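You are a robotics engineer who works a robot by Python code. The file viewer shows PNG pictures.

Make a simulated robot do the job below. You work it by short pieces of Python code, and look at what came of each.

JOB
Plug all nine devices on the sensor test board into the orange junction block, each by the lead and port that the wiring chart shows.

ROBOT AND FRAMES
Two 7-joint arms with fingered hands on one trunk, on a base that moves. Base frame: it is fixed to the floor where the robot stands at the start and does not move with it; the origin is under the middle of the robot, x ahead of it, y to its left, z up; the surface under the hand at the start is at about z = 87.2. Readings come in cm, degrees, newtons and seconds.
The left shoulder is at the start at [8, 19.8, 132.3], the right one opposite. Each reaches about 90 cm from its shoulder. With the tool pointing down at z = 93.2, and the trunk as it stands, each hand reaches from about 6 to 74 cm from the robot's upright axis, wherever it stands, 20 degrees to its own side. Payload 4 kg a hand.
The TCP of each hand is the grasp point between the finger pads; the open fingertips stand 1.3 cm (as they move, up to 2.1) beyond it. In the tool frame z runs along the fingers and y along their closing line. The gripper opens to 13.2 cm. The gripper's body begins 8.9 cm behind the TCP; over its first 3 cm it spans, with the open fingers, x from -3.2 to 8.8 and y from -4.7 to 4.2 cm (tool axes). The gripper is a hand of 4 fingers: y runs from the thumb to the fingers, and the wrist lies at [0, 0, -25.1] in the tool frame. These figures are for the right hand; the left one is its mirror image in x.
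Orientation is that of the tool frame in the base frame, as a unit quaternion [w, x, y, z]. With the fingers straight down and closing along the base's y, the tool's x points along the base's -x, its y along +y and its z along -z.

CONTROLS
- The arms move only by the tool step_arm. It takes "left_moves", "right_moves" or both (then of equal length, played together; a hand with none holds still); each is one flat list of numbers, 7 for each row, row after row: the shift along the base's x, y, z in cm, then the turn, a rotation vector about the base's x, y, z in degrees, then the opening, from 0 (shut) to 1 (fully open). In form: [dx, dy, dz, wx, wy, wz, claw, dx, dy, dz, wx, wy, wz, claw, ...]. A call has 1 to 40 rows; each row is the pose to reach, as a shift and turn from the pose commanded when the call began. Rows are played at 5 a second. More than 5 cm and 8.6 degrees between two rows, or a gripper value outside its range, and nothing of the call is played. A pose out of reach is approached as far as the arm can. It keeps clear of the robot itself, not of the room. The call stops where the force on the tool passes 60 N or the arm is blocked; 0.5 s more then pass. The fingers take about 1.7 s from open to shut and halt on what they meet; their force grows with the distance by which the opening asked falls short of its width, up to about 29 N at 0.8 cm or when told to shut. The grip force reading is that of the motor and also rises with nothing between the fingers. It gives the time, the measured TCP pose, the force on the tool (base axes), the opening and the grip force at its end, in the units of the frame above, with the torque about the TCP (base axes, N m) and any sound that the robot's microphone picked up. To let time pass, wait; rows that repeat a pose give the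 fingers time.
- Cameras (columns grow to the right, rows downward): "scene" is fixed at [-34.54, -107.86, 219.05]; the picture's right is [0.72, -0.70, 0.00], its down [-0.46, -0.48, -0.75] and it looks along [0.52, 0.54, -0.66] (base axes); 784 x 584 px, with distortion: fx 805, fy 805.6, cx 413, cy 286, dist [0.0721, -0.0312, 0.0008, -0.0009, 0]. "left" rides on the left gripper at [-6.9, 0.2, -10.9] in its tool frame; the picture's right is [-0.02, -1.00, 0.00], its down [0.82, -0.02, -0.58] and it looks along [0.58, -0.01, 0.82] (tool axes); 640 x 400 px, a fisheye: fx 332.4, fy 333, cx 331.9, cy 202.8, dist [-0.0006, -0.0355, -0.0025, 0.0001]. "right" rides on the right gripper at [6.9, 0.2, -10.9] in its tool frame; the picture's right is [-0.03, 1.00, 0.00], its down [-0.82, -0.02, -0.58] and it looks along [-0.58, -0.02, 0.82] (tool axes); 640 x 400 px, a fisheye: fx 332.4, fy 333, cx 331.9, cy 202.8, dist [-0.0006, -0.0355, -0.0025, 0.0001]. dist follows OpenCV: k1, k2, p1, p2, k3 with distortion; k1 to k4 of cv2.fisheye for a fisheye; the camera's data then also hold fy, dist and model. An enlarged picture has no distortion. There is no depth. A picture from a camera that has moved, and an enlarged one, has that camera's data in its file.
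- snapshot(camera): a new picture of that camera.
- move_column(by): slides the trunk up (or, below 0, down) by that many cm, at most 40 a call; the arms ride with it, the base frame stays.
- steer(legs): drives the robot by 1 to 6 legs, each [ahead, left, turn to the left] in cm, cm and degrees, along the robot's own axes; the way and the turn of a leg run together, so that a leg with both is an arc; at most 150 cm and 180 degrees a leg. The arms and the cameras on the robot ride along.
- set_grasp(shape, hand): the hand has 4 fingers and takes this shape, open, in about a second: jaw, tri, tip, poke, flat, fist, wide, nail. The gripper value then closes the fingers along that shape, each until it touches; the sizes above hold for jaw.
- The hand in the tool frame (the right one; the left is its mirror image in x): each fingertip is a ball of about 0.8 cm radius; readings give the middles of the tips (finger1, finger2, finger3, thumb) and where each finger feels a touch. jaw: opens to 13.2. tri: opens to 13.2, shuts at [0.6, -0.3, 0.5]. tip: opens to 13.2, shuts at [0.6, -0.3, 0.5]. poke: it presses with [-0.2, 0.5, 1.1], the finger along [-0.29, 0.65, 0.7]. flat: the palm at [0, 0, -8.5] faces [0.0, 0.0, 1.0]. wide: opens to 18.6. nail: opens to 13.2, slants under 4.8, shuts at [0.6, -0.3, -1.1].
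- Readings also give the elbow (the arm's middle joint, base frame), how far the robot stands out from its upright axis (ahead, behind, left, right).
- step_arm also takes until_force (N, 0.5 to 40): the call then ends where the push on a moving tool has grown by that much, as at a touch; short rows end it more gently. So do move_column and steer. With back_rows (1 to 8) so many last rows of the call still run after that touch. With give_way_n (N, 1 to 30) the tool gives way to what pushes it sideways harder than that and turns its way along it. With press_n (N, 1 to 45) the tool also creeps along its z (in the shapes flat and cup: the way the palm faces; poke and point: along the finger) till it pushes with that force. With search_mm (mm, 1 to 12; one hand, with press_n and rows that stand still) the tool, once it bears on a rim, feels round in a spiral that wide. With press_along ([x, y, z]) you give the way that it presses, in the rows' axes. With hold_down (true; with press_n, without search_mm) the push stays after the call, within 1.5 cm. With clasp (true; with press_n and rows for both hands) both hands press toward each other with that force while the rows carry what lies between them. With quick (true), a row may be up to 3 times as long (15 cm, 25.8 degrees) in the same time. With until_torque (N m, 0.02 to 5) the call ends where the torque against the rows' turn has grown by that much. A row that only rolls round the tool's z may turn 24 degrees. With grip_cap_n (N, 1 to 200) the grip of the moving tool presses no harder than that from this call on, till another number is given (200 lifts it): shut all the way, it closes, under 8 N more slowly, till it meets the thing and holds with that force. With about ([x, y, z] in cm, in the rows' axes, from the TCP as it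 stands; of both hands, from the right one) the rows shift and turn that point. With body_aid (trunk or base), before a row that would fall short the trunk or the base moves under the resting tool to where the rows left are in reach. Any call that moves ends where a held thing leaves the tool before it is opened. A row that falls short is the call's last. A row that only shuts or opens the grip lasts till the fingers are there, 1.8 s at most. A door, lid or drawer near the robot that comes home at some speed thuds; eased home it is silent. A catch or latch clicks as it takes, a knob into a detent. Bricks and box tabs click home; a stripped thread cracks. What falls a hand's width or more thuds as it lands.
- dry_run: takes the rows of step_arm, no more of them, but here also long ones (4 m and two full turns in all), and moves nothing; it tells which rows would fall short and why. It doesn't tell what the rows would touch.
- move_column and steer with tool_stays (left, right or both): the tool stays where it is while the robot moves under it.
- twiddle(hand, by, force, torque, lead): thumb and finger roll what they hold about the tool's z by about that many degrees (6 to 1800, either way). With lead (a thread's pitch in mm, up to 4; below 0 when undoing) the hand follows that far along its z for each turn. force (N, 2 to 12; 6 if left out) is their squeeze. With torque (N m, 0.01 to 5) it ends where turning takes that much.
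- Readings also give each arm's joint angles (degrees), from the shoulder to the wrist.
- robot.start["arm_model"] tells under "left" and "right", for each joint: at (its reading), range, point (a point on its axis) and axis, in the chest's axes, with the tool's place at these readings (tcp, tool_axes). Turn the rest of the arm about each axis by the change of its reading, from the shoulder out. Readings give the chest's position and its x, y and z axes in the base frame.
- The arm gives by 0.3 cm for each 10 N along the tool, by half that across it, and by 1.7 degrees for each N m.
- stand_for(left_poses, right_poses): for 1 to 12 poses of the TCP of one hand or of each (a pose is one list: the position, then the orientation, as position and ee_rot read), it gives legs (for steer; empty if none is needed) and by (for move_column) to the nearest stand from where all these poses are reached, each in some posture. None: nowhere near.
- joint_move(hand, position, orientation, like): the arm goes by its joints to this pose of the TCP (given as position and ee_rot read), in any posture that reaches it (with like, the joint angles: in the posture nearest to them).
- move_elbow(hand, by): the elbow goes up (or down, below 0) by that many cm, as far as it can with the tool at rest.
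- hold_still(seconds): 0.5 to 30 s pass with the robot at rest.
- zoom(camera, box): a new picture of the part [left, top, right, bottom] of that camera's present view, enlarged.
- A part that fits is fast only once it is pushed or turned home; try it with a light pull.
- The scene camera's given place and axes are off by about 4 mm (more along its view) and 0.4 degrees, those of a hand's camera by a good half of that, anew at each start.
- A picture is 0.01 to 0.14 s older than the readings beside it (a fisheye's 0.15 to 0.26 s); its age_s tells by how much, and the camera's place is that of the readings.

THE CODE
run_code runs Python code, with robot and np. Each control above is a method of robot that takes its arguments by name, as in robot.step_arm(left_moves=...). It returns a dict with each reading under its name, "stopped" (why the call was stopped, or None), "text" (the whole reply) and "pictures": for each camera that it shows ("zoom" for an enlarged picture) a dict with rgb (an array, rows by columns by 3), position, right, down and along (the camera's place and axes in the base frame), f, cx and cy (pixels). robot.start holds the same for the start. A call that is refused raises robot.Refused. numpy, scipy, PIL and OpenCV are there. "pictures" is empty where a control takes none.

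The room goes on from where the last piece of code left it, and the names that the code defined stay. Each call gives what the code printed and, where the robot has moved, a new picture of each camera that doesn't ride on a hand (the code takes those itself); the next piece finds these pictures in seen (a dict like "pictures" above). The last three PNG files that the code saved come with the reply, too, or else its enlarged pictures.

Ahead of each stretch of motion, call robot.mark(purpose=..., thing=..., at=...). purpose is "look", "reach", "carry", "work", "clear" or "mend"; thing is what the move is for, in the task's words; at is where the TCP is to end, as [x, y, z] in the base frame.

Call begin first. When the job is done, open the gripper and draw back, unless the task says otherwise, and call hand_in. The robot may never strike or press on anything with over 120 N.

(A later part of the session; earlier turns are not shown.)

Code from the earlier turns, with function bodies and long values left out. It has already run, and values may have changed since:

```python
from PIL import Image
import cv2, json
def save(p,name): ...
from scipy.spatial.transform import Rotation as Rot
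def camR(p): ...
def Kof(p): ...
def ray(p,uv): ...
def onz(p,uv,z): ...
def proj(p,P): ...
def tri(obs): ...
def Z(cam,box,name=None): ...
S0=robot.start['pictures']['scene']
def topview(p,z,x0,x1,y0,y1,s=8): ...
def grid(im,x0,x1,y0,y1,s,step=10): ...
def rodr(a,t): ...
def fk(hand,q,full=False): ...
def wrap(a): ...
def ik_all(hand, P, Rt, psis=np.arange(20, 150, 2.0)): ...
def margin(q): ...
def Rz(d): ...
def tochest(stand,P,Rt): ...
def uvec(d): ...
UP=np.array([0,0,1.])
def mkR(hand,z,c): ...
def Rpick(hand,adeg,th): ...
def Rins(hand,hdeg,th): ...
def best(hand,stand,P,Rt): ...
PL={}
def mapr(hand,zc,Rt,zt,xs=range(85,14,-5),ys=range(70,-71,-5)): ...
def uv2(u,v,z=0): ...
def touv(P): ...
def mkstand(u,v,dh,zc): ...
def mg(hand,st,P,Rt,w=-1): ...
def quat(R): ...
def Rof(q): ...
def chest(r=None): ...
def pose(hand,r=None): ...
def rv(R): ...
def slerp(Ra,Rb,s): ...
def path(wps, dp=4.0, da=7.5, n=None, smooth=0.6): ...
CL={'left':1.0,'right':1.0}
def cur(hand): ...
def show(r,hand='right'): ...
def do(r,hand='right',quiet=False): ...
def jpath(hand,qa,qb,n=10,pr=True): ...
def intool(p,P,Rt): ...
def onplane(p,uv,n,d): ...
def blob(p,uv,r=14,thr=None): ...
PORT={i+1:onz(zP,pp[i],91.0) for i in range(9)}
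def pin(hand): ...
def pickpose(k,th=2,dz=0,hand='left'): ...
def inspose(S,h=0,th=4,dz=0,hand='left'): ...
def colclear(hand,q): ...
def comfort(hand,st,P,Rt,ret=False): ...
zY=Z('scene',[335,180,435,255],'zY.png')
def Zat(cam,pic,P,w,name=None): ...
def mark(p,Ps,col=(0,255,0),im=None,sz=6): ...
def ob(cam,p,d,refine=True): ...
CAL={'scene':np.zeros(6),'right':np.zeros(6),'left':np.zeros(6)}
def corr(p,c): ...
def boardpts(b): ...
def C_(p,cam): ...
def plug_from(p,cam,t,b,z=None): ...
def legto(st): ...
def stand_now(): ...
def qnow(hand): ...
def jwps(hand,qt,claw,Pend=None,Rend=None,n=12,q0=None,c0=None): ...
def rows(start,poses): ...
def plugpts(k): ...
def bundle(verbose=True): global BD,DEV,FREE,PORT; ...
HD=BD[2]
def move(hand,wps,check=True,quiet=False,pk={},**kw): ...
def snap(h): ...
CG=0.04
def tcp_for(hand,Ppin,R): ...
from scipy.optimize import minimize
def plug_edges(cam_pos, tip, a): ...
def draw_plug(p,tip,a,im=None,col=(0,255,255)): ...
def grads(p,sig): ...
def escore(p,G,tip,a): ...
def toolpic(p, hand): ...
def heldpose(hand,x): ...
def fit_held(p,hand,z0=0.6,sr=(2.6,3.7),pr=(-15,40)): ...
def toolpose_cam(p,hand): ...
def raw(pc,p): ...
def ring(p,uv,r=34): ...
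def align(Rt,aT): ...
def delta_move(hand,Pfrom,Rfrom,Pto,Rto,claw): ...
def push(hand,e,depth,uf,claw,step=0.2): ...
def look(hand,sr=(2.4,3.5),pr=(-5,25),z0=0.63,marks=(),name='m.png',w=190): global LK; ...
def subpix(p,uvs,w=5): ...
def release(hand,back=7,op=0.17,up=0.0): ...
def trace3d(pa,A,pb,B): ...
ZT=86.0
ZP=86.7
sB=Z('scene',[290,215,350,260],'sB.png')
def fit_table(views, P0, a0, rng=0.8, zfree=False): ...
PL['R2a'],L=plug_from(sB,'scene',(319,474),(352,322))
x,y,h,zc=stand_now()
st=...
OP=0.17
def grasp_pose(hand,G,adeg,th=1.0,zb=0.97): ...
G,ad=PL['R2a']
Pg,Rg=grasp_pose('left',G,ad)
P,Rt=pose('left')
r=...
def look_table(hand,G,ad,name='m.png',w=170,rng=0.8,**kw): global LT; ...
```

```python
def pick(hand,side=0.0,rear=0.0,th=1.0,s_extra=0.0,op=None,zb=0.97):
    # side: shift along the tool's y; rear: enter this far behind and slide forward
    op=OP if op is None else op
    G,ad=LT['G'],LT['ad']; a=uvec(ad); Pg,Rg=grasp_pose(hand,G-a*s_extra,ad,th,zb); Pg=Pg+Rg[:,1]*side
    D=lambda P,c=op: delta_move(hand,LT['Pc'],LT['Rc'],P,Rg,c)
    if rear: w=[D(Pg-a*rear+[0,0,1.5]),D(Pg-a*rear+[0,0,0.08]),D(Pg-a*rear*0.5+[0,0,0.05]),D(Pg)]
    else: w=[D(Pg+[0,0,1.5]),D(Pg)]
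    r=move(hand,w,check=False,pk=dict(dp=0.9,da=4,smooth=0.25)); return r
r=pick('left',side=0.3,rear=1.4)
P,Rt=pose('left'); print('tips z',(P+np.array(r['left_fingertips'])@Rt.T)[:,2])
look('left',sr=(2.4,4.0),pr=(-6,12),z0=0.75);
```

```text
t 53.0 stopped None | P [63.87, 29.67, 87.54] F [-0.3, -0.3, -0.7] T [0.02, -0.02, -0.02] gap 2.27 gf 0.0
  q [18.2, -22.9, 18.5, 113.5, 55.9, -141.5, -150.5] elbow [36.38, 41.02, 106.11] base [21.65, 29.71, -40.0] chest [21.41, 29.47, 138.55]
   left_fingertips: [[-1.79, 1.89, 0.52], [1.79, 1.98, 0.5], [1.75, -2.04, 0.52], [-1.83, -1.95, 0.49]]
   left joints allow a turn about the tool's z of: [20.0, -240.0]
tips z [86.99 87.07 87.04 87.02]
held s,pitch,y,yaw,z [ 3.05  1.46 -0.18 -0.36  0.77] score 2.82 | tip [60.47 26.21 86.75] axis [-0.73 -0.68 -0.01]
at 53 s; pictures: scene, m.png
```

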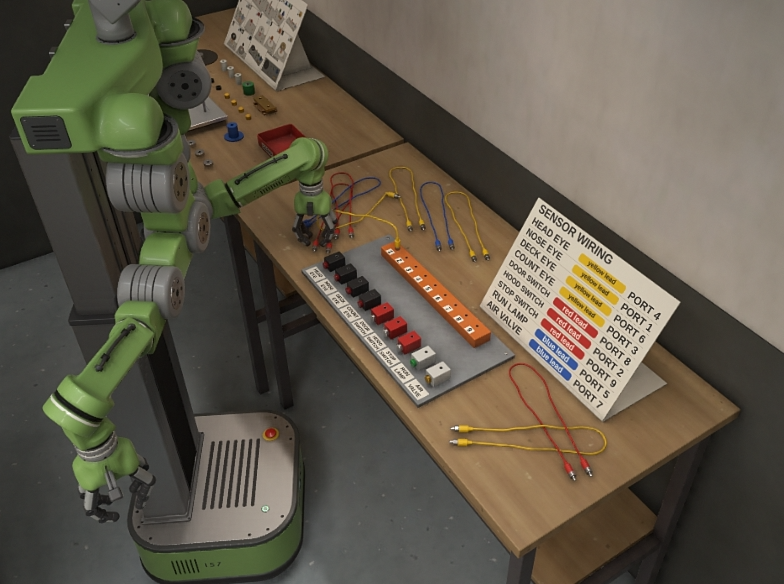

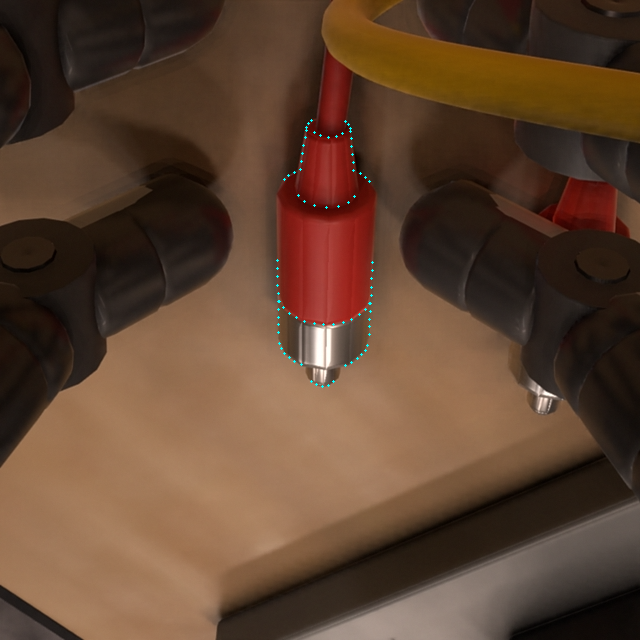

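```python
def shut(hand,dz=-0.1,dy=0.0):
    P,Rt=pose(hand); d=Rt[:,1]*dy; CL[hand]=0.0
    return do(robot.step_arm(**{hand+'_moves':[float(d[0]),float(d[1]),dz,0,0,0,0.12,float(d[0]),float(d[1]),dz,0,0,0,0.0]}),hand)
r=shut('left',-0.1,-0.1)
look('left',sr=(2.6,3.6),pr=(-6,16),z0=0.65);
```

```text
t 54.6 stopped None | P [63.99, 29.59, 87.36] F [0.6, 0.0, 1.4] T [0.01, 0.03, 0.01] gap 1.23 gf 17.6
  q [18.3, -22.6, 18.5, 113.2, 56.0, -141.5, -150.5] elbow [36.78, 40.87, 106.08] base [21.65, 29.71, -40.0] chest [21.41, 29.47, 138.55]
   left_fingertips: [[-1.81, 0.26, -0.09], [1.82, 1.16, 0.29], [1.85, -1.09, 0.3], [-1.94, -0.6, 0.13]]
   left_touch: [-, [1.78, 0.6, 0.54], [1.83, -0.61, 0.53], -]
   left joints allow a turn about the tool's z of: [20.0, -240.0]
held s,pitch,y,yaw,z [ 3.02  2.14 -0.03  0.19  0.72] score 2.68 | tip [60.56 26.43 86.8 ] axis [-0.74 -0.67 -0.02]
at 55 s; pictures: scene, m.png
```

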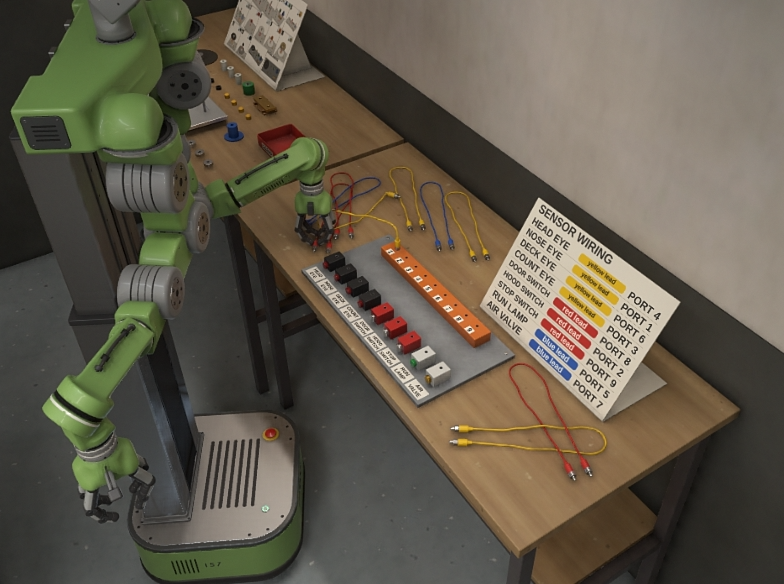

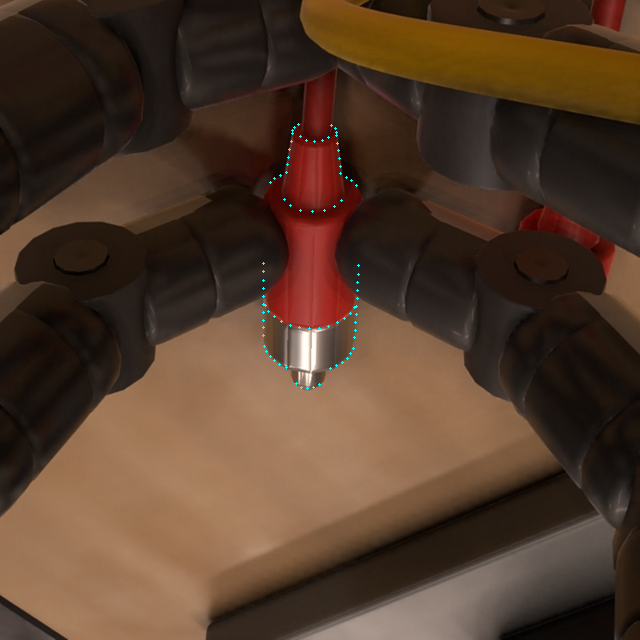

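```python
r=do(robot.step_arm(left_moves=[0,0,-0.25,0,0,0,0.0,0,0,-0.5,0,0,0,0.0,0,0,-0.7,0,0,0,0.0],until_force=12),'left')
look('left',sr=(2.8,3.3),pr=(-6,16),z0=0.6);
```

```text
t 57.8 stopped stopped in row 1 (left hand): the held thing left the tool; the commanded pose is now the measured one | P [64.13, 29.61, 87.76] F [-1.2, 0.2, 4.2] T [0.0, 0.08, -0.02] gap 0.32 gf 4.8
  q [18.3, -22.8, 19.1, 113.1, 56.8, -142.5, -149.9] elbow [36.76, 40.92, 106.06] base [21.65, 29.71, -40.0] chest [21.41, 29.47, 138.54]
   left_fingertips: [[-1.77, 0.42, 0.24], [1.82, 1.04, 0.5], [1.72, -1.03, 0.47], [-1.97, -0.55, 0.3]]
   left_touch: [-, [1.75, 0.63, 0.8], [1.86, -0.51, 0.66], -]
   left joints allow a turn about the tool's z of: [20.0, -230.0]
   stopped in row 1 (left hand): the held thing left the tool; the commanded pose is now the measured one
held s,pitch,y,yaw,z [ 2.83  6.48 -0.03 -0.13  0.69] score 2.5 | tip [60.81 26.38 86.88] axis [-0.73 -0.67 -0.09]
at 58 s; pictures: scene, m.png
```

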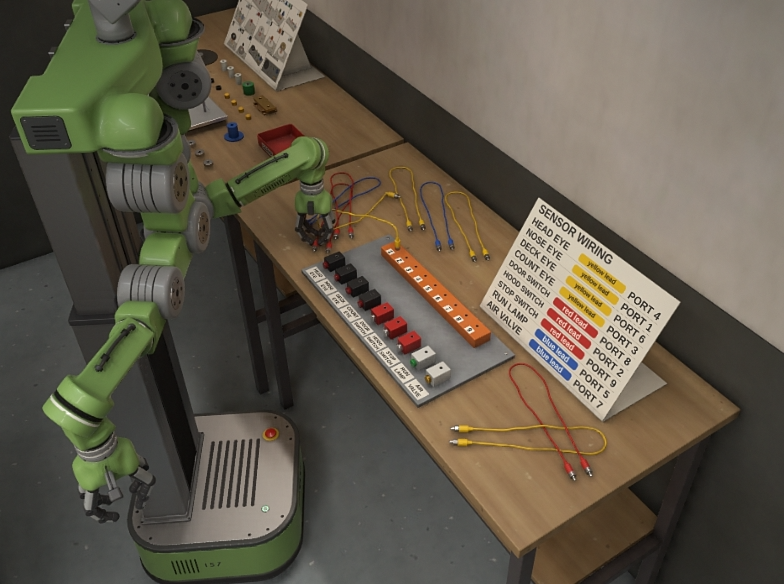

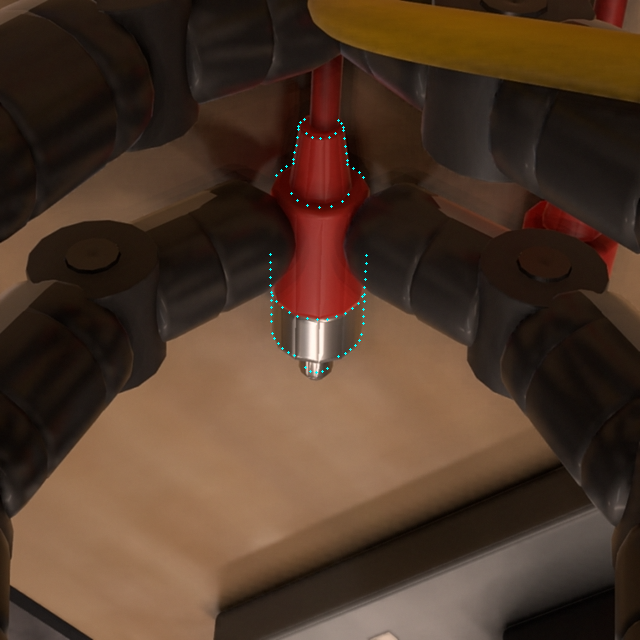

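```python
for z0 in (0.8,1.0,1.2):
    x,sc,q=fit_held(LK['l'],'left',z0,sr=(2.8,3.3),pr=(-4,10)); print(x,sc)
P,Rt=pose('right'); s1=Zat('scene',S0,P,50,'s1.png')
P,Rt=pose('left'); s2=Zat('scene',S0,P+[0,0,2],50,'s2.png')
```

```text
[ 2.98  2.63 -0.03  0.11  0.88] 2.6267532511303084
[ 3.07  1.81 -0.03  0.18  0.99] 2.6599118572429212
[ 3.16  0.9  -0.03  0.13  1.11] 2.6149936508428766
at 58 s; pictures: s1.png, s2.png
```

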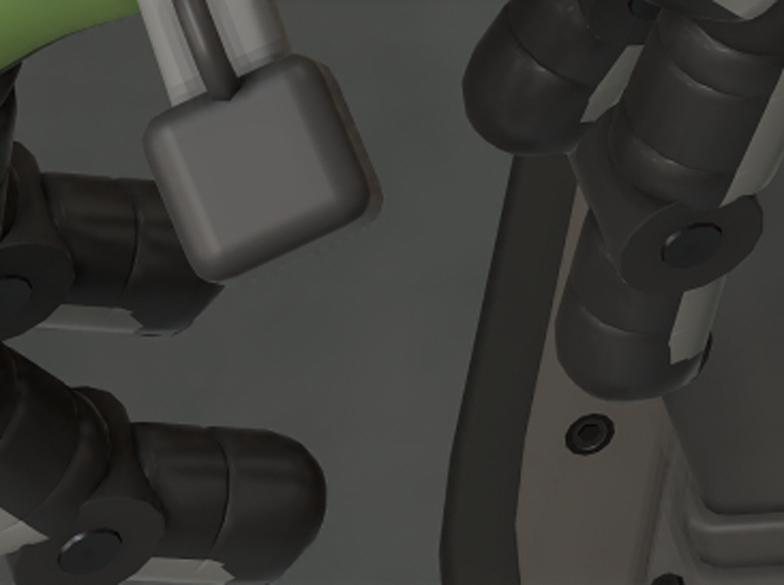

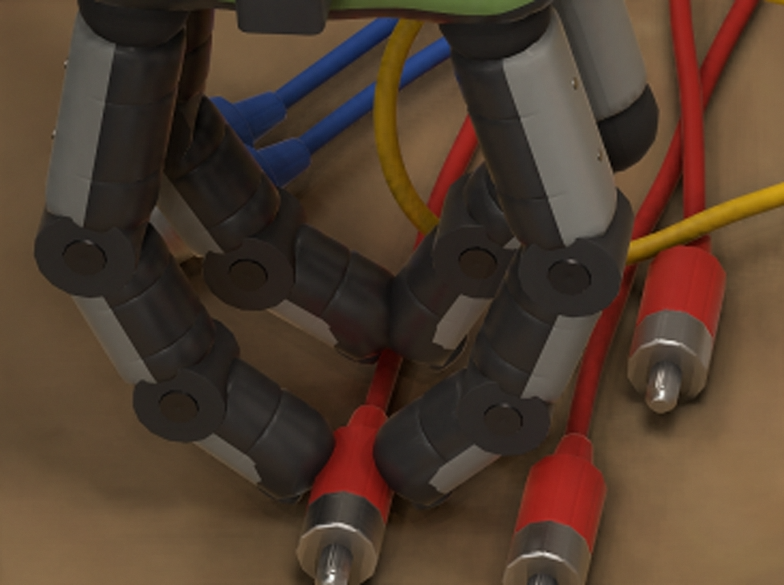

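```python
robot.mark(purpose="mend",thing="grip the red plug anew",at=(pose('left')[0]-[0,0,0.4]).round(1).tolist())
P,Rt=pose('left'); d=-uvec(LT['ad'])*0.15
r=do(robot.step_arm(left_moves=[0,0,0,0,0,0,0.15,d[0],d[1],-0.2,0,0,0,0.15]),'left')
r=do(robot.step_arm(left_moves=[0,0,0,0,0,0,0.15]*3,press_n=5),'left')
look('left',sr=(2.8,3.6),pr=(-6,10),z0=0.65);
```

```text
t 59.2 stopped None | P [64.21, 29.78, 87.37] F [-1.7, 0.0, 1.6] T [-0.01, -0.02, 0.0] gap 2.04 gf 0.1
  q [18.5, -22.4, 18.6, 112.9, 56.0, -141.6, -150.6] elbow [36.76, 41.18, 105.97] base [21.65, 29.71, -40.0] chest [21.41, 29.47, 138.55]
   left_fingertips: [[-1.77, 1.73, 0.54], [1.81, 1.86, 0.51], [1.88, -1.81, 0.45], [-1.91, -1.87, 0.47]]
   left_touch: [[-2.26, 1.64, 1.4], -, -, -]
   left joints allow a turn about the tool's z of: [20.0, -240.0]
t 60.1 stopped None | P [64.19, 29.8, 87.33] F [-0.3, -0.7, 5.0] T [0.0, -0.02, 0.04] gap 2.09 gf 0.0
  q [18.5, -22.4, 18.4, 113.1, 55.6, -141.1, -151.2] elbow [36.67, 41.0, 105.88] base [21.65, 29.71, -40.0] chest [21.37, 29.46, 138.56]
   left_fingertips: [[-1.77, 1.73, 0.54], [1.81, 1.86, 0.51], [1.88, -1.81, 0.45], [-1.91, -1.87, 0.47]]
   left_touch: [[-2.28, 1.69, 1.37], -, [1.54, -2.07, 1.24], [-2.03, -1.97, 1.41]]
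   left joints allow a turn about the tool's z of: [20.0, -250.0]
held s,pitch,y,yaw,z [ 3.24  1.79 -0.    0.33  0.68] score 2.83 | tip [60.57 26.29 86.68] axis [-0.74 -0.67 -0.02]
at 60 s; pictures: scene, m.png
```

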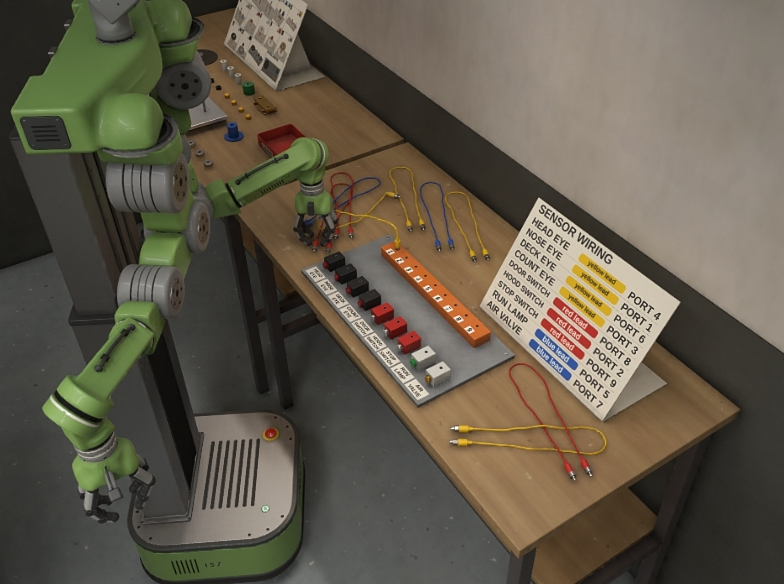

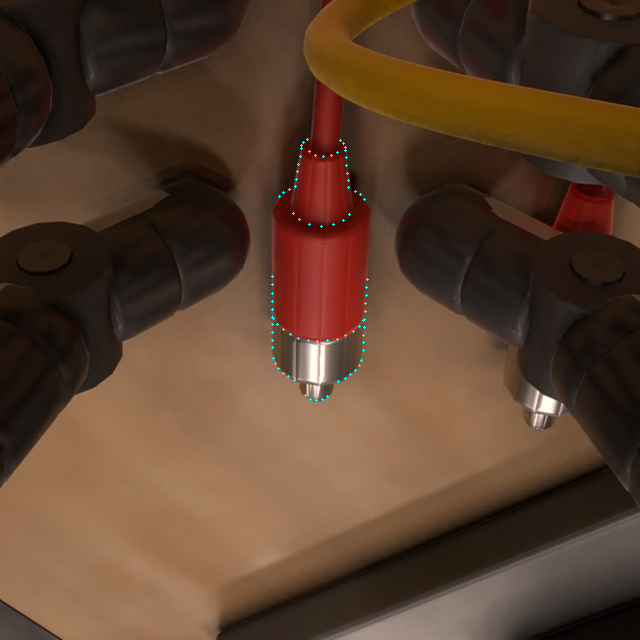

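```python
r=do(robot.step_arm(left_moves=[0,0,0,0,0,0,CG],grip_cap_n=6),'left'); CL['left']=CG
look('left',sr=(2.8,3.6),pr=(-6,10),z0=0.65);
```

```text
t 61.0 stopped None | P [64.19, 29.55, 87.49] F [0.9, 0.1, 4.6] T [-0.04, 0.04, 0.0] gap 0.93 gf 5.7
  q [18.4, -22.4, 18.4, 113.1, 55.5, -141.1, -151.1] elbow [36.67, 41.0, 105.88] base [21.65, 29.71, -40.0] chest [21.4, 29.45, 138.55]
   left_fingertips: [[-1.86, 1.23, 0.51], [1.72, 1.37, 0.59], [1.81, -1.3, 0.67], [-1.79, -1.2, 0.51]]
   left_touch: [-, [1.72, 0.9, 0.85], [1.65, -0.95, 1.19], -]
   left joints allow a turn about the tool's z of: [20.0, -250.0]
held s,pitch,y,yaw,z [ 3.24  1.61 -0.02  1.14  0.67] score 2.88 | tip [60.42 26.1  86.57] axis [-0.75 -0.66 -0.01]
at 61 s; pictures: scene, m.png
```

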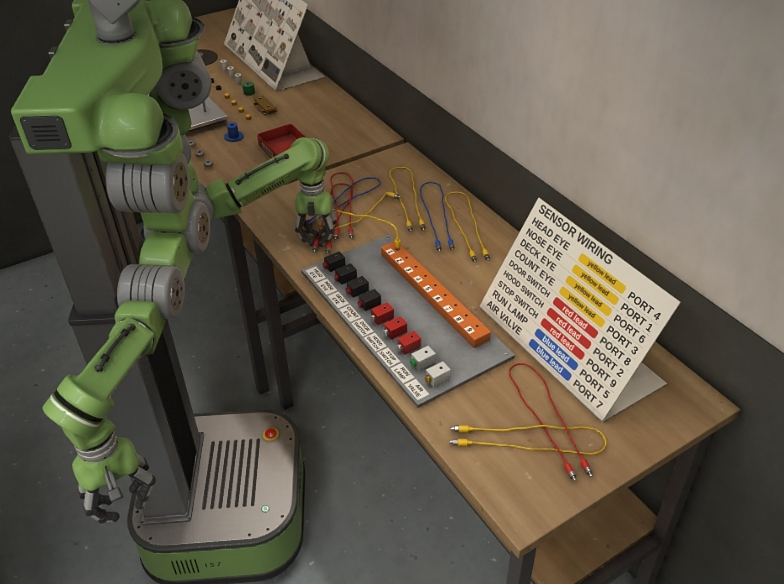

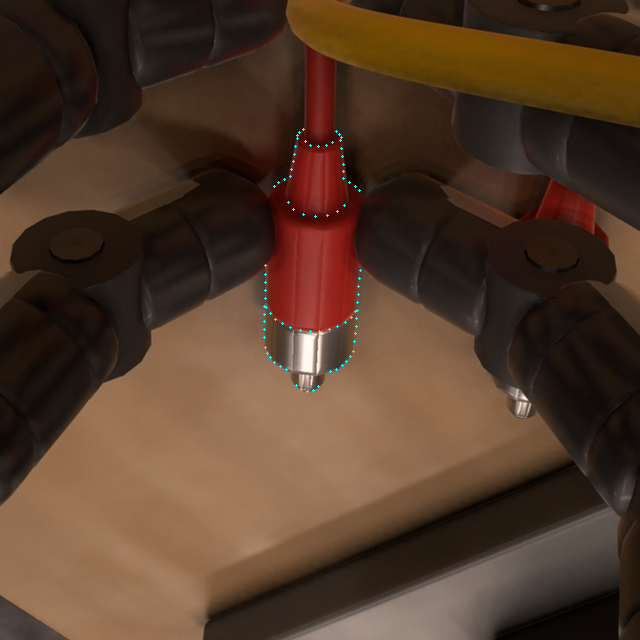

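```python
def carry_to(hand,S,h,tilt,via,above=2.0,front=3.5,pk=None,thing='',s=3.2):
    P,Rt=pose(hand); Ri=Rins(hand,HD+h,tilt); Pi=tcp_for(hand,S+[0,0,s+above],Ri); hv=uvec(HD+h)
    robot.mark(purpose="carry",thing=thing,at=(Pi-[0,0,above+1]).round(1).tolist())
    w=[(P+[0,0,2.5],Rt,CL[hand])]+[(np.array(p,float),slerp(Rt,Ri,f),CL[hand]) for p,f in via]
    if front: w.append((Pi-hv*front+[0,0,0.8],Ri,CL[hand]))
    w.append((Pi,Ri,CL[hand]))
    return move(hand,w,pk=pk or dict(dp=2.2,da=6.5,smooth=0.5))
r=carry_to('left',PORT[2],13,6,[((62.5,26,95),0.12),((63,14,99),0.6)],thing="red lead's plug to port 2")
if r: look('left',sr=(2.8,3.7),pr=(-10,24),z0=0.7,marks=[PORT[2],PORT[3]]); save(LK['p'],'l.png'); s2=Z('scene',[280,150,480,300],'s.png')
```

```text
t 66.2 stopped None | P [72.78, 4.82, 96.96] F [-0.3, -0.2, -0.5] T [0.01, 0.03, 0.02] gap 0.83 gf 5.6
  q [-38.3, 2.2, 4.2, 79.9, -54.9, -96.0, -148.4] elbow [41.73, 33.23, 105.54] base [21.65, 29.71, -40.0] chest [21.43, 29.38, 138.55]
   left_fingertips: [[-1.78, 0.67, 0.3], [1.86, 1.27, 0.52], [1.87, -1.17, 0.51], [-1.84, -0.66, 0.35]]
   left_touch: [-, [1.79, 0.69, 0.64], [1.78, -0.67, 0.67], -]
   left joints allow a turn about the tool's z of: [20.0, -320.0]
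held s,pitch,y,yaw,z [ 3.27  4.97 -0.04  0.87  0.78] score 2.73 | tip [73.16  4.8  91.84] axis [-0.03  0.02 -1.  ]
at 67 s; pictures: scene, m.png, l.png, s.png
```

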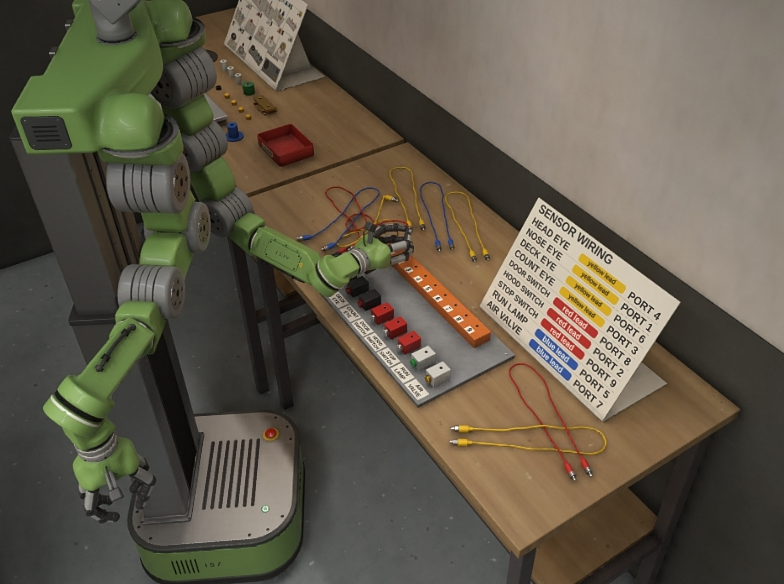

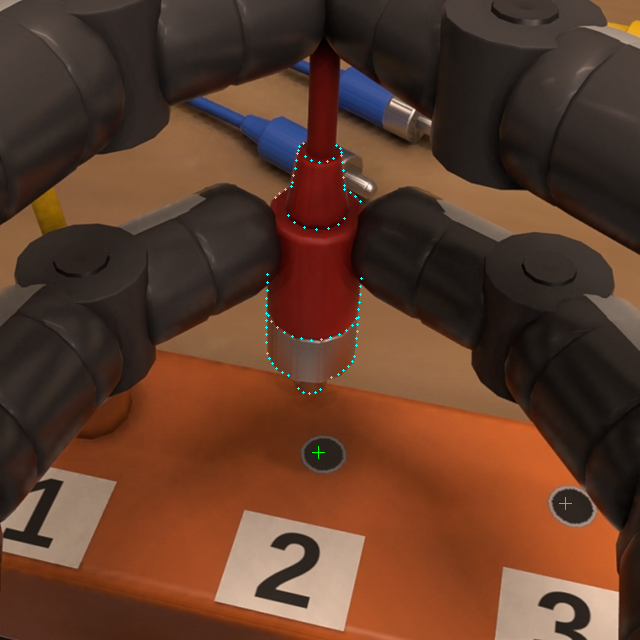

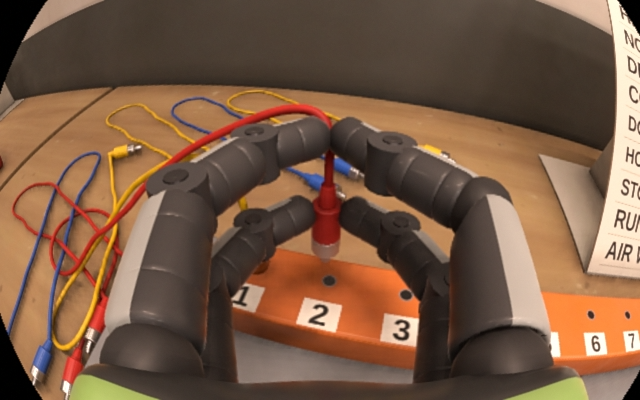

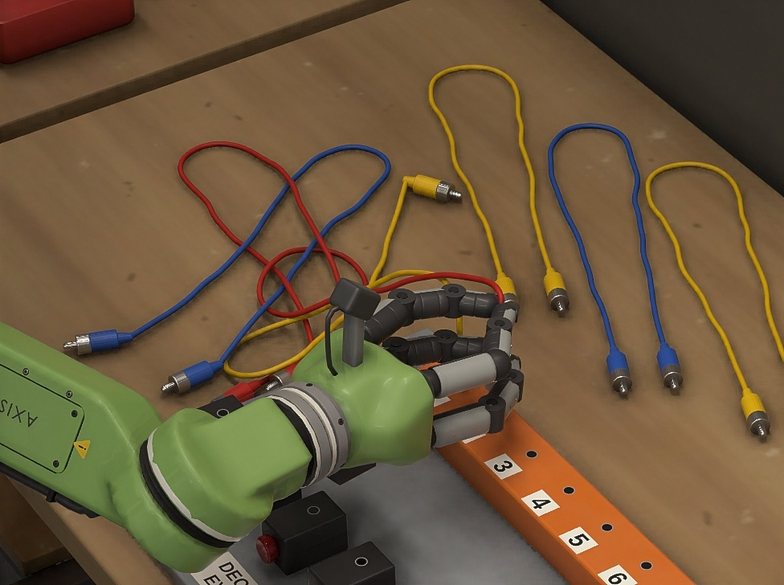

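```python
def find_socket(S,uv=None,r=36):
    l=LK['l']; u0=proj(LK['lc'],S)[0] if uv is None else uv
    u=blob(l,u0,r) if uv is None else np.array(uv,float)
    W=onz(LK['lc'],u,S[2]); print('socket px',u,'at',W,'off model',W-S); return W,u
def enter(hand,Sock,mintilt=5.5,depth=0.4,uf=4):
    Rc,Pc,aT,tipT=LK['Rc'],LK['Pc'],LK['aT'],LK['tipT']
    Rn=align(Rc,aT); t=np.degrees(np.arcsin(-Rn[2,2]))
    if t<mintilt:
        ax=np.cross(UP,Rn[:,2]); Rn=Rot.from_rotvec(ax/np.linalg.norm(ax)*(mintilt-t),degrees=True).as_matrix()@Rn
    hgt=LK['tip'][2]-Sock[2]; print('tilt',round(t,1),'height',round(hgt,2),'lateral',(Sock-LK['tip'])[:2])
    D=lambda z: delta_move(hand,Pc,Rc,Sock+[0,0,z]-Rn@tipT,Rn,CL[hand])
    c=cur(hand); ps=[]
    zs=[max(0.55,hgt*0.6),0.45,0.3,0.1,-0.1,-depth*0.7,-depth] if hgt>1.0 else [0.4,0.3,0.1,-0.1,-depth*0.7,-depth]
    robot.mark(purpose="work",thing="push the plug home",at=D(-1.0)[0].round(1).tolist())
    r=do(robot.step_arm(**{hand+'_moves':rows(c,[D(z) for z in zs])},until_force=uf),hand); return r
Sock,u=find_socket(PORT[2]); ob('left',LK['l'],{2:u,3:blob(LK['l'],(572,507),36)},False)
r=enter('left',Sock)
look('left',sr=(2.9,3.5),pr=(-4,14),z0=0.75,marks=[Sock]);
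```

```text
socket px [323.02 453.8 ] at [72.99  4.53 90.25] off model [-0.04 -0.09  0.  ]
tilt 5.0 height 1.59 lateral [-0.17 -0.27]
t 68.8 stopped None | P [72.56, 4.57, 95.18] F [0.2, 1.3, 2.5] T [0.02, -0.03, 0.0] gap 0.83 gf 5.4
  q [-38.7, 4.5, 2.1, 75.0, -57.0, -96.0, -142.2] elbow [41.47, 33.06, 105.3] base [21.65, 29.71, -40.0] chest [21.36, 29.41, 138.56]
   left_fingertips: [[-1.78, 0.67, 0.3], [1.86, 1.27, 0.52], [1.87, -1.17, 0.51], [-1.84, -0.66, 0.35]]
   left_touch: [-, [1.93, 0.74, 0.59], [1.71, -0.68, 0.62], -]
   left joints allow a turn about the tool's z of: [30.0, -310.0]
held s,pitch,y,yaw,z [ 3.26  3.28 -0.02  1.7   0.79] score 2.68 | tip [73.02  4.48 90.09] axis [-0.03  0.01 -1.  ]
at 69 s; pictures: scene, m.png
```

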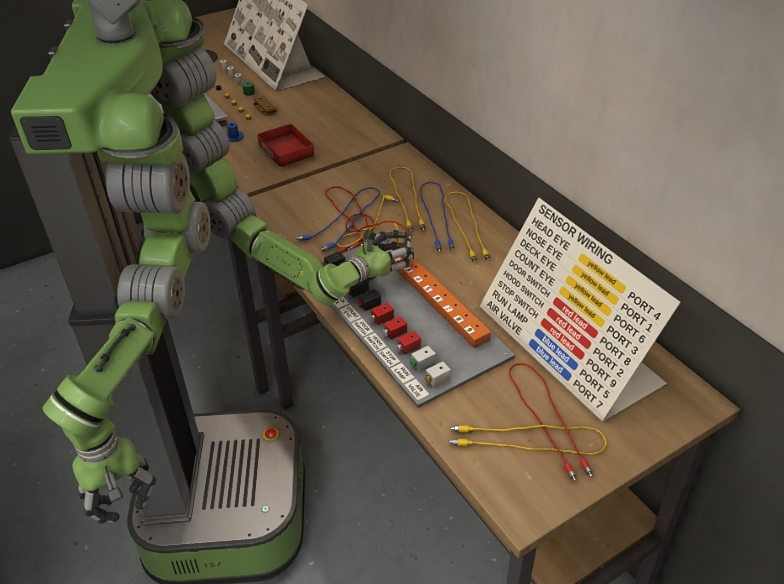

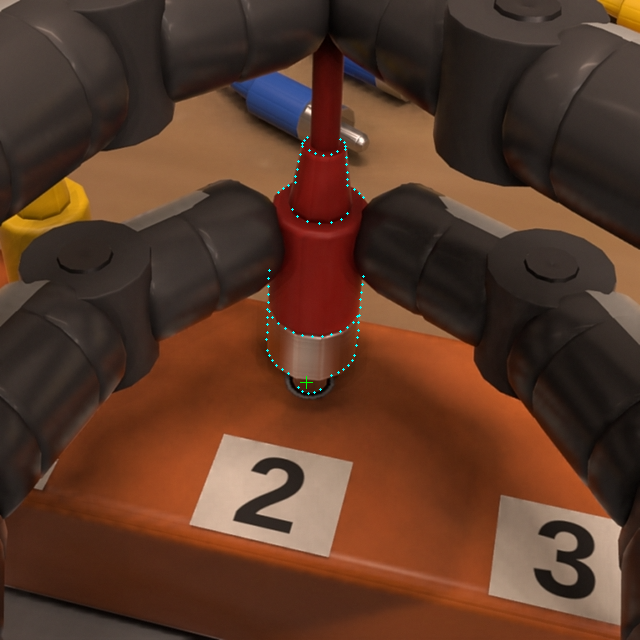

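```python
def press(hand,n=8,N=18,cap=18,d=(0,0)):
    z0=pose(hand)[0][2]; CL[hand]=0.0
    r=do(robot.step_arm(**{hand+'_moves':[float(d[0]),float(d[1]),0,0,0,0,0.0]*n},press_n=N,press_along=[0,0,-1],grip_cap_n=cap),hand); print('went',round(z0-pose(hand)[0][2],2)); return r
r=press('left')
look('left',sr=(2.4,3.4),pr=(-10,14),z0=0.75,marks=[Sock]);
```

```text
t 72.8 stopped None | P [72.32, 4.57, 94.41] F [-1.6, 1.8, 17.8] T [0.0, -0.06, 0.05] gap 0.67 gf 18.1
  q [-38.8, 5.9, 1.0, 72.2, -57.8, -96.3, -139.2] elbow [41.5, 32.21, 105.71] base [21.65, 29.71, -40.0] chest [21.26, 29.36, 138.39]
   left_fingertips: [[-1.76, 0.65, 0.37], [1.86, 1.27, 0.52], [1.74, -1.06, 0.46], [-1.94, -0.57, 0.12]]
   left_touch: [-, [1.79, 0.61, 0.58], [1.84, -0.6, 0.64], -]
   left joints allow a turn about the tool's z of: [30.0, -310.0]
   heard: snap
went 0.77
held s,pitch,y,yaw,z [3.06 7.93 0.02 1.6  0.73] score 2.47 | tip [73.18  4.46 89.48] axis [ 0.06  0.01 -1.  ]
at 73 s; pictures: scene, m.png
```

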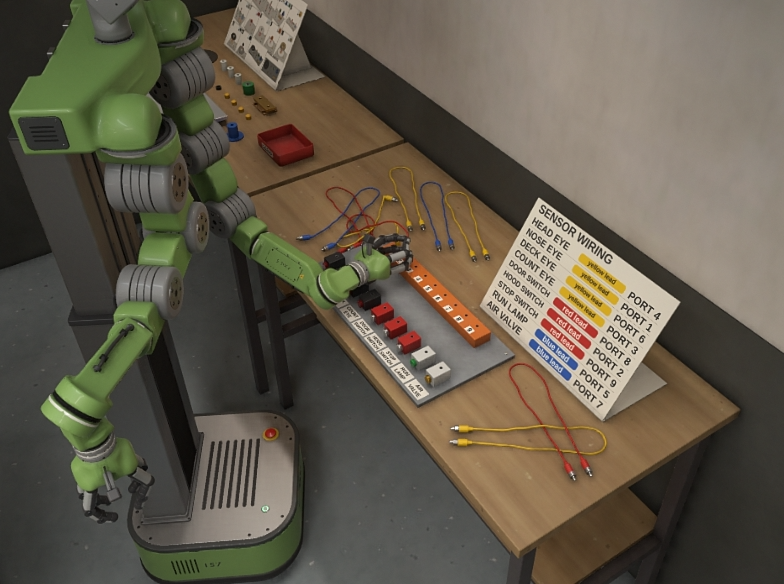

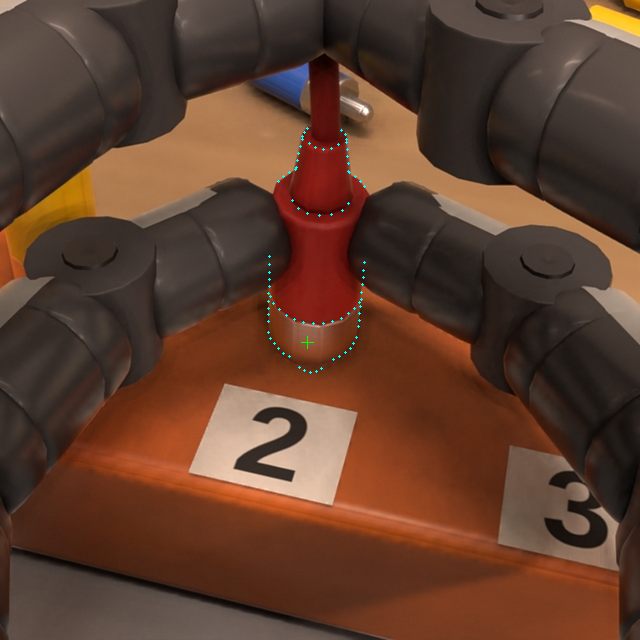

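```python
DONE={1:'Y4',2:'R2'}
r=release('left',back=7,op=0.16,up=1.5)
pL=snap('left'); save(pL,'l.png'); s2=Z('scene',[280,150,480,300],'s.png')
lB=Z('left',[0,100,240,340],'lB.png')
```

```text
t 74.7 stopped None | P [65.67, 4.33, 95.57] F [0.2, -0.4, -0.7] T [0.03, 0.0, 0.02] gap 2.2 gf 0.0
  q [-49.6, 3.0, 3.1, 76.8, -48.5, -110.8, -135.6] elbow [40.54, 33.42, 105.28] base [21.65, 29.71, -40.0] chest [21.47, 29.34, 138.6]
   left_fingertips: [[-1.79, 1.87, 0.57], [1.83, 2.0, 0.52], [1.78, -1.92, 0.52], [-1.85, -1.83, 0.53]]
   left joints allow a turn about the tool's z of: [40.0, -300.0]
at 75 s; pictures: scene, l.png, s.png, lB.png
```

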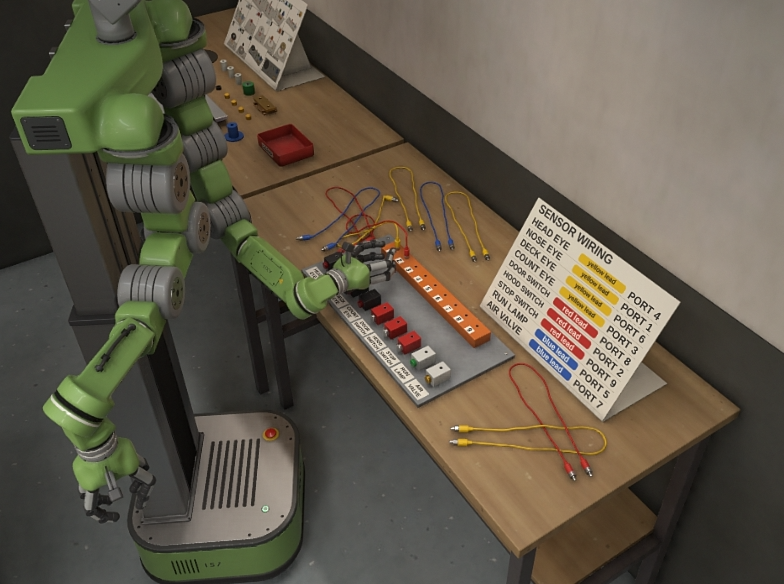

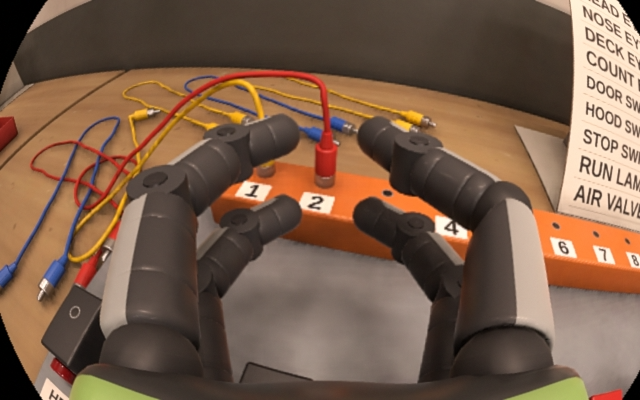

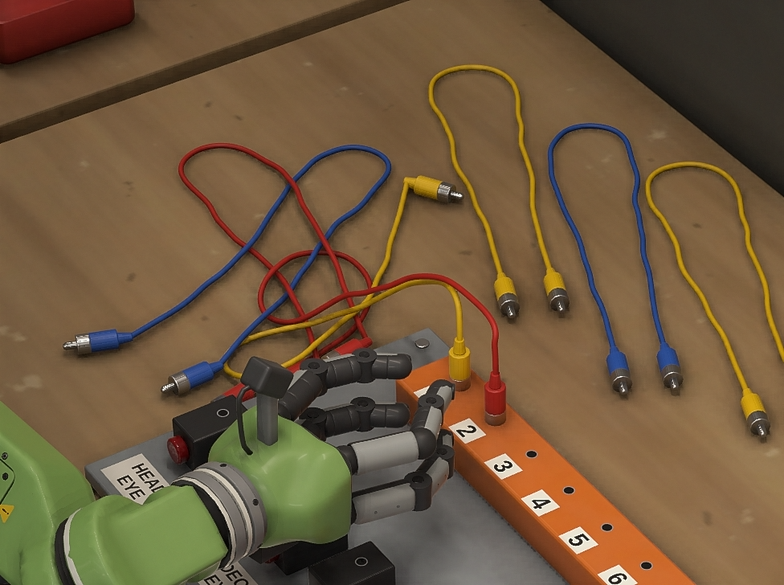

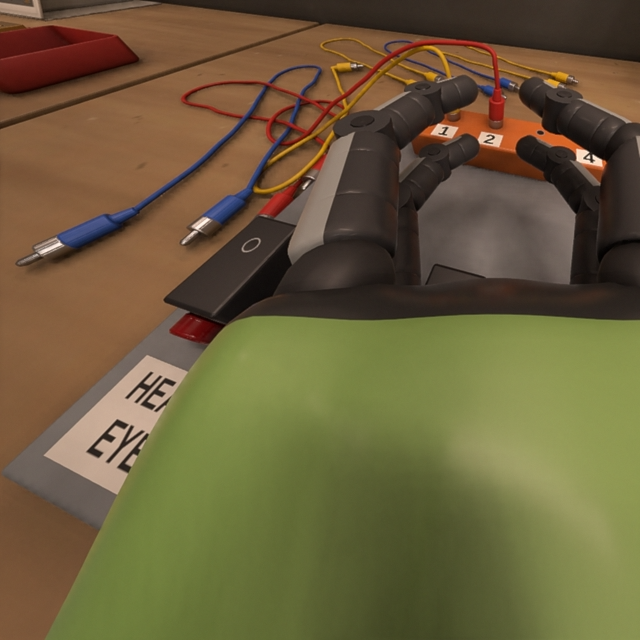

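```python
bundle(False); print(BD,CAL)
sC=Z('scene',[390,200,470,260],'sC.png')
PL['Y3b'],L=plug_from(zY,'scene',(693,390),(670,306)); print(PL['Y3b'],L)
def reach(hand,G,ad,via,thing,hover=3.2,pk=None,op=None):
    op=OP if op is None else op
    Pg,Rg=grasp_pose(hand,G,ad,0.5); P,Rt=pose(hand)
    robot.mark(purpose="reach",thing=thing,at=Pg.round(1).tolist())
    w=[(np.array(p,float),slerp(Rt,Rg,f),op) for p,f in via]+[(Pg+[0,0,hover+5],Rg,op),(Pg+[0,0,hover],Rg,op)]
    return move(hand,w,pk=pk or {})
G,ad=PL['Y3b']
r=reach('left',G,ad,[((66,4.5,102),0.2),((80,10,104),0.75)],"yellow lead's plug for port 3")
if r: look_table('left',G,ad); s2=Z('scene',[285,175,405,265],'s.png')
```

```text
[ 70.67  -7.78 -10.77  90.25  90.22   4.2    5.71 -14.29   0.02] {'scene': array([-0.05, -0.08, -0.71,  0.16, -0.16, -0.17]), 'right': array([ 0.11,  0.17,  0.17,  0.08, -0.11,  0.01]), 'left': array([ 0.12, -0.03, -0.02, -0.1 , -0.16,  0.04])}
(array([89.19, 15.46, 86.7 ]), np.float64(-125.38402159315173)) 4.860721461748997
t 79.6 stopped None | P [89.76, 16.9, 90.72] F [-0.7, 0.2, 0.2] T [-0.05, -0.05, -0.03] gap 2.2 gf 0.1
  q [15.6, 34.0, 10.0, 54.4, 42.4, -122.1, -149.3] elbow [62.12, 29.8, 115.13] base [21.65, 29.71, -40.0] chest [21.68, 29.37, 138.53]
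   left_fingertips: [[-1.79, 1.87, 0.57], [1.83, 2.0, 0.52], [1.78, -1.92, 0.52], [-1.85, -1.83, 0.53]]
   left joints allow a turn about the tool's z of: [20.0, -330.0]
plug [88.92 15.48 86.75] head -124.7 pitch 1.2 score 2.92 shift [-0.27  0.03  0.05]
at 80 s; pictures: scene, sC.png, m.png, s.png
```

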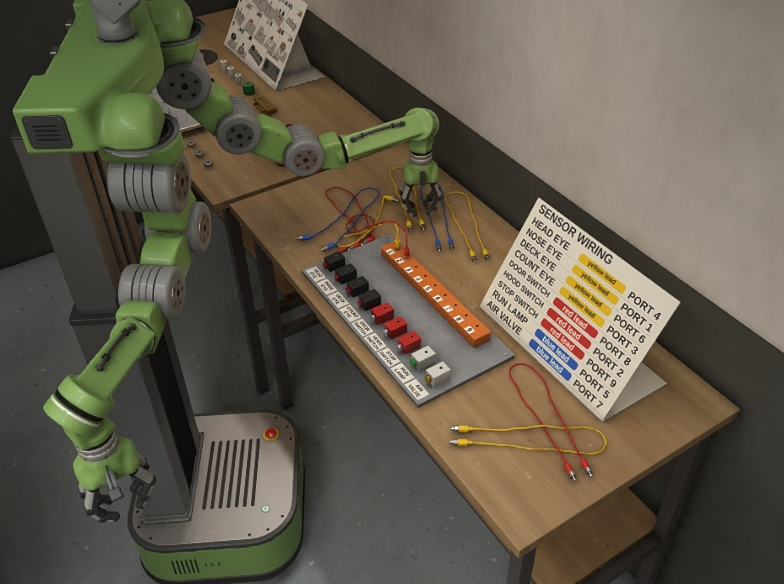

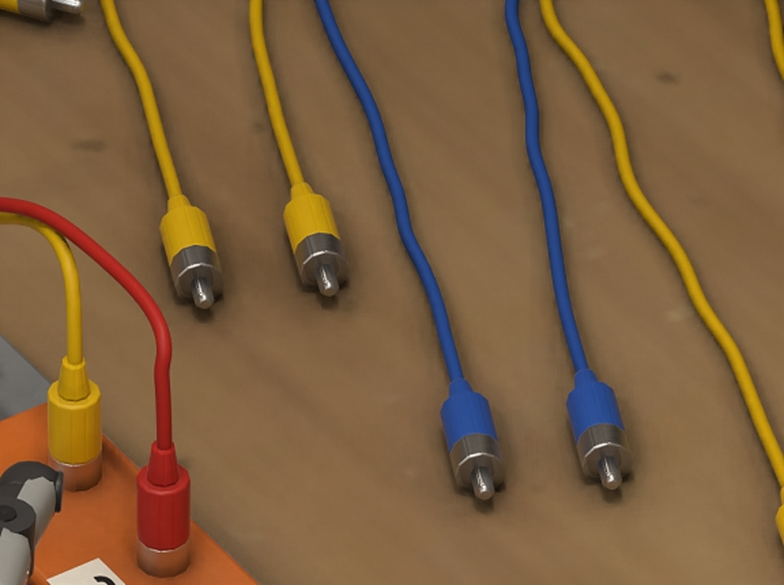

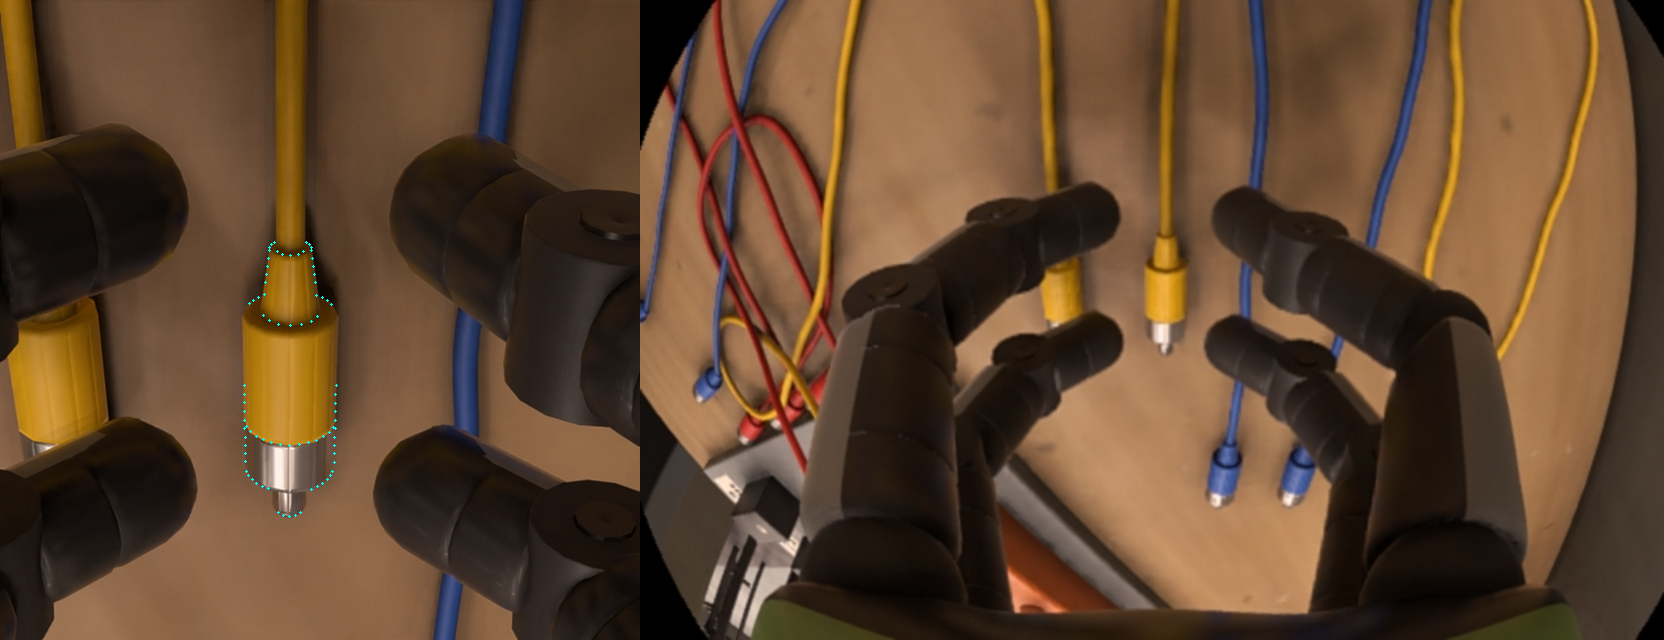

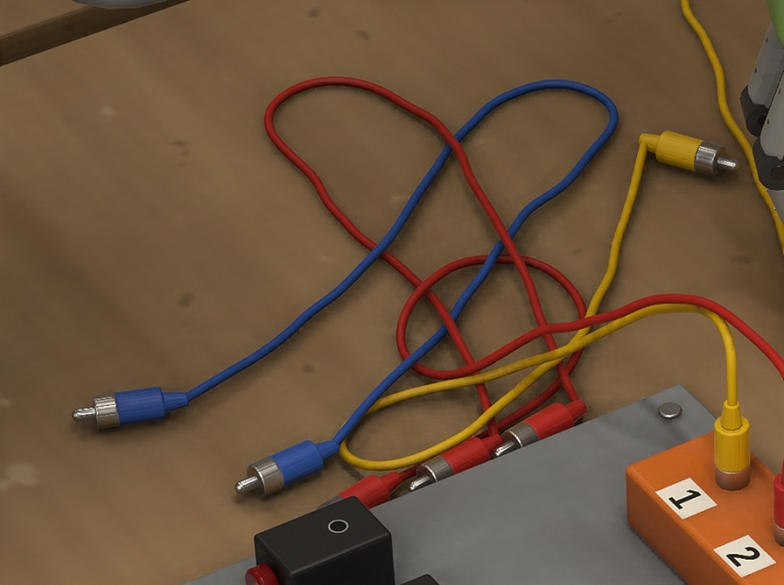

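```python
def pinch(hand,cap=6,N=4.5,pre=2):
    op=CL[hand]; r=robot.step_arm(**{hand+'_moves':[0,0,0,0,0,0,op]*pre+[0,0,0,0,0,0,CG]},press_n=N,grip_cap_n=cap); CL[hand]=CG
    return do(r,hand)
OP=0.16
r=pick('left',side=-0.1,th=0.3,zb=0.95,s_extra=0.05)
if r['left_ft_force'][2]<8:
    r=pinch('left')
    look('left',sr=(2.8,3.6),pr=(-6,10),z0=0.65);
```

```text
t 81.0 stopped None | P [90.33, 16.82, 87.51] F [0.2, 0.6, 1.9] T [-0.02, 0.0, 0.02] gap 2.21 gf 0.1
  q [15.7, 36.9, 5.4, 50.0, 37.2, -112.5, -153.2] elbow [62.21, 29.59, 115.05] base [21.65, 29.71, -40.0] chest [21.69, 29.36, 138.53]
   left_fingertips: [[-1.78, 1.75, 0.53], [1.83, 2.0, 0.52], [1.78, -1.92, 0.52], [-1.85, -1.83, 0.53]]
   left_touch: [[-2.21, 1.82, 1.51], -, -, -]
   left joints allow a turn about the tool's z of: [20.0, -330.0]
t 83.3 stopped None | P [90.09, 16.86, 87.4] F [-1.0, 0.3, 4.2] T [-0.04, 0.04, 0.02] gap 1.0 gf 5.9
  q [15.7, 37.2, 5.2, 49.6, 37.0, -112.0, -153.5] elbow [62.47, 29.43, 115.11] base [21.65, 29.71, -40.0] chest [21.57, 29.32, 138.44]
   left_fingertips: [[-1.78, 0.63, 0.22], [1.82, 1.33, 0.44], [1.85, -1.22, 0.48], [-1.91, -0.96, 0.3]]
   left_touch: [-, [1.79, 0.77, 0.82], [1.76, -0.87, 0.74], -]
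   left joints allow a turn about the tool's z of: [10.0, -330.0]
held s,pitch,y,yaw,z [ 3.08  0.79 -0.01  0.9   0.67] score 3.12 | tip [87.54 12.81 86.78] axis [-0.58 -0.82 -0.01]
at 83 s; pictures: scene, m.png
```

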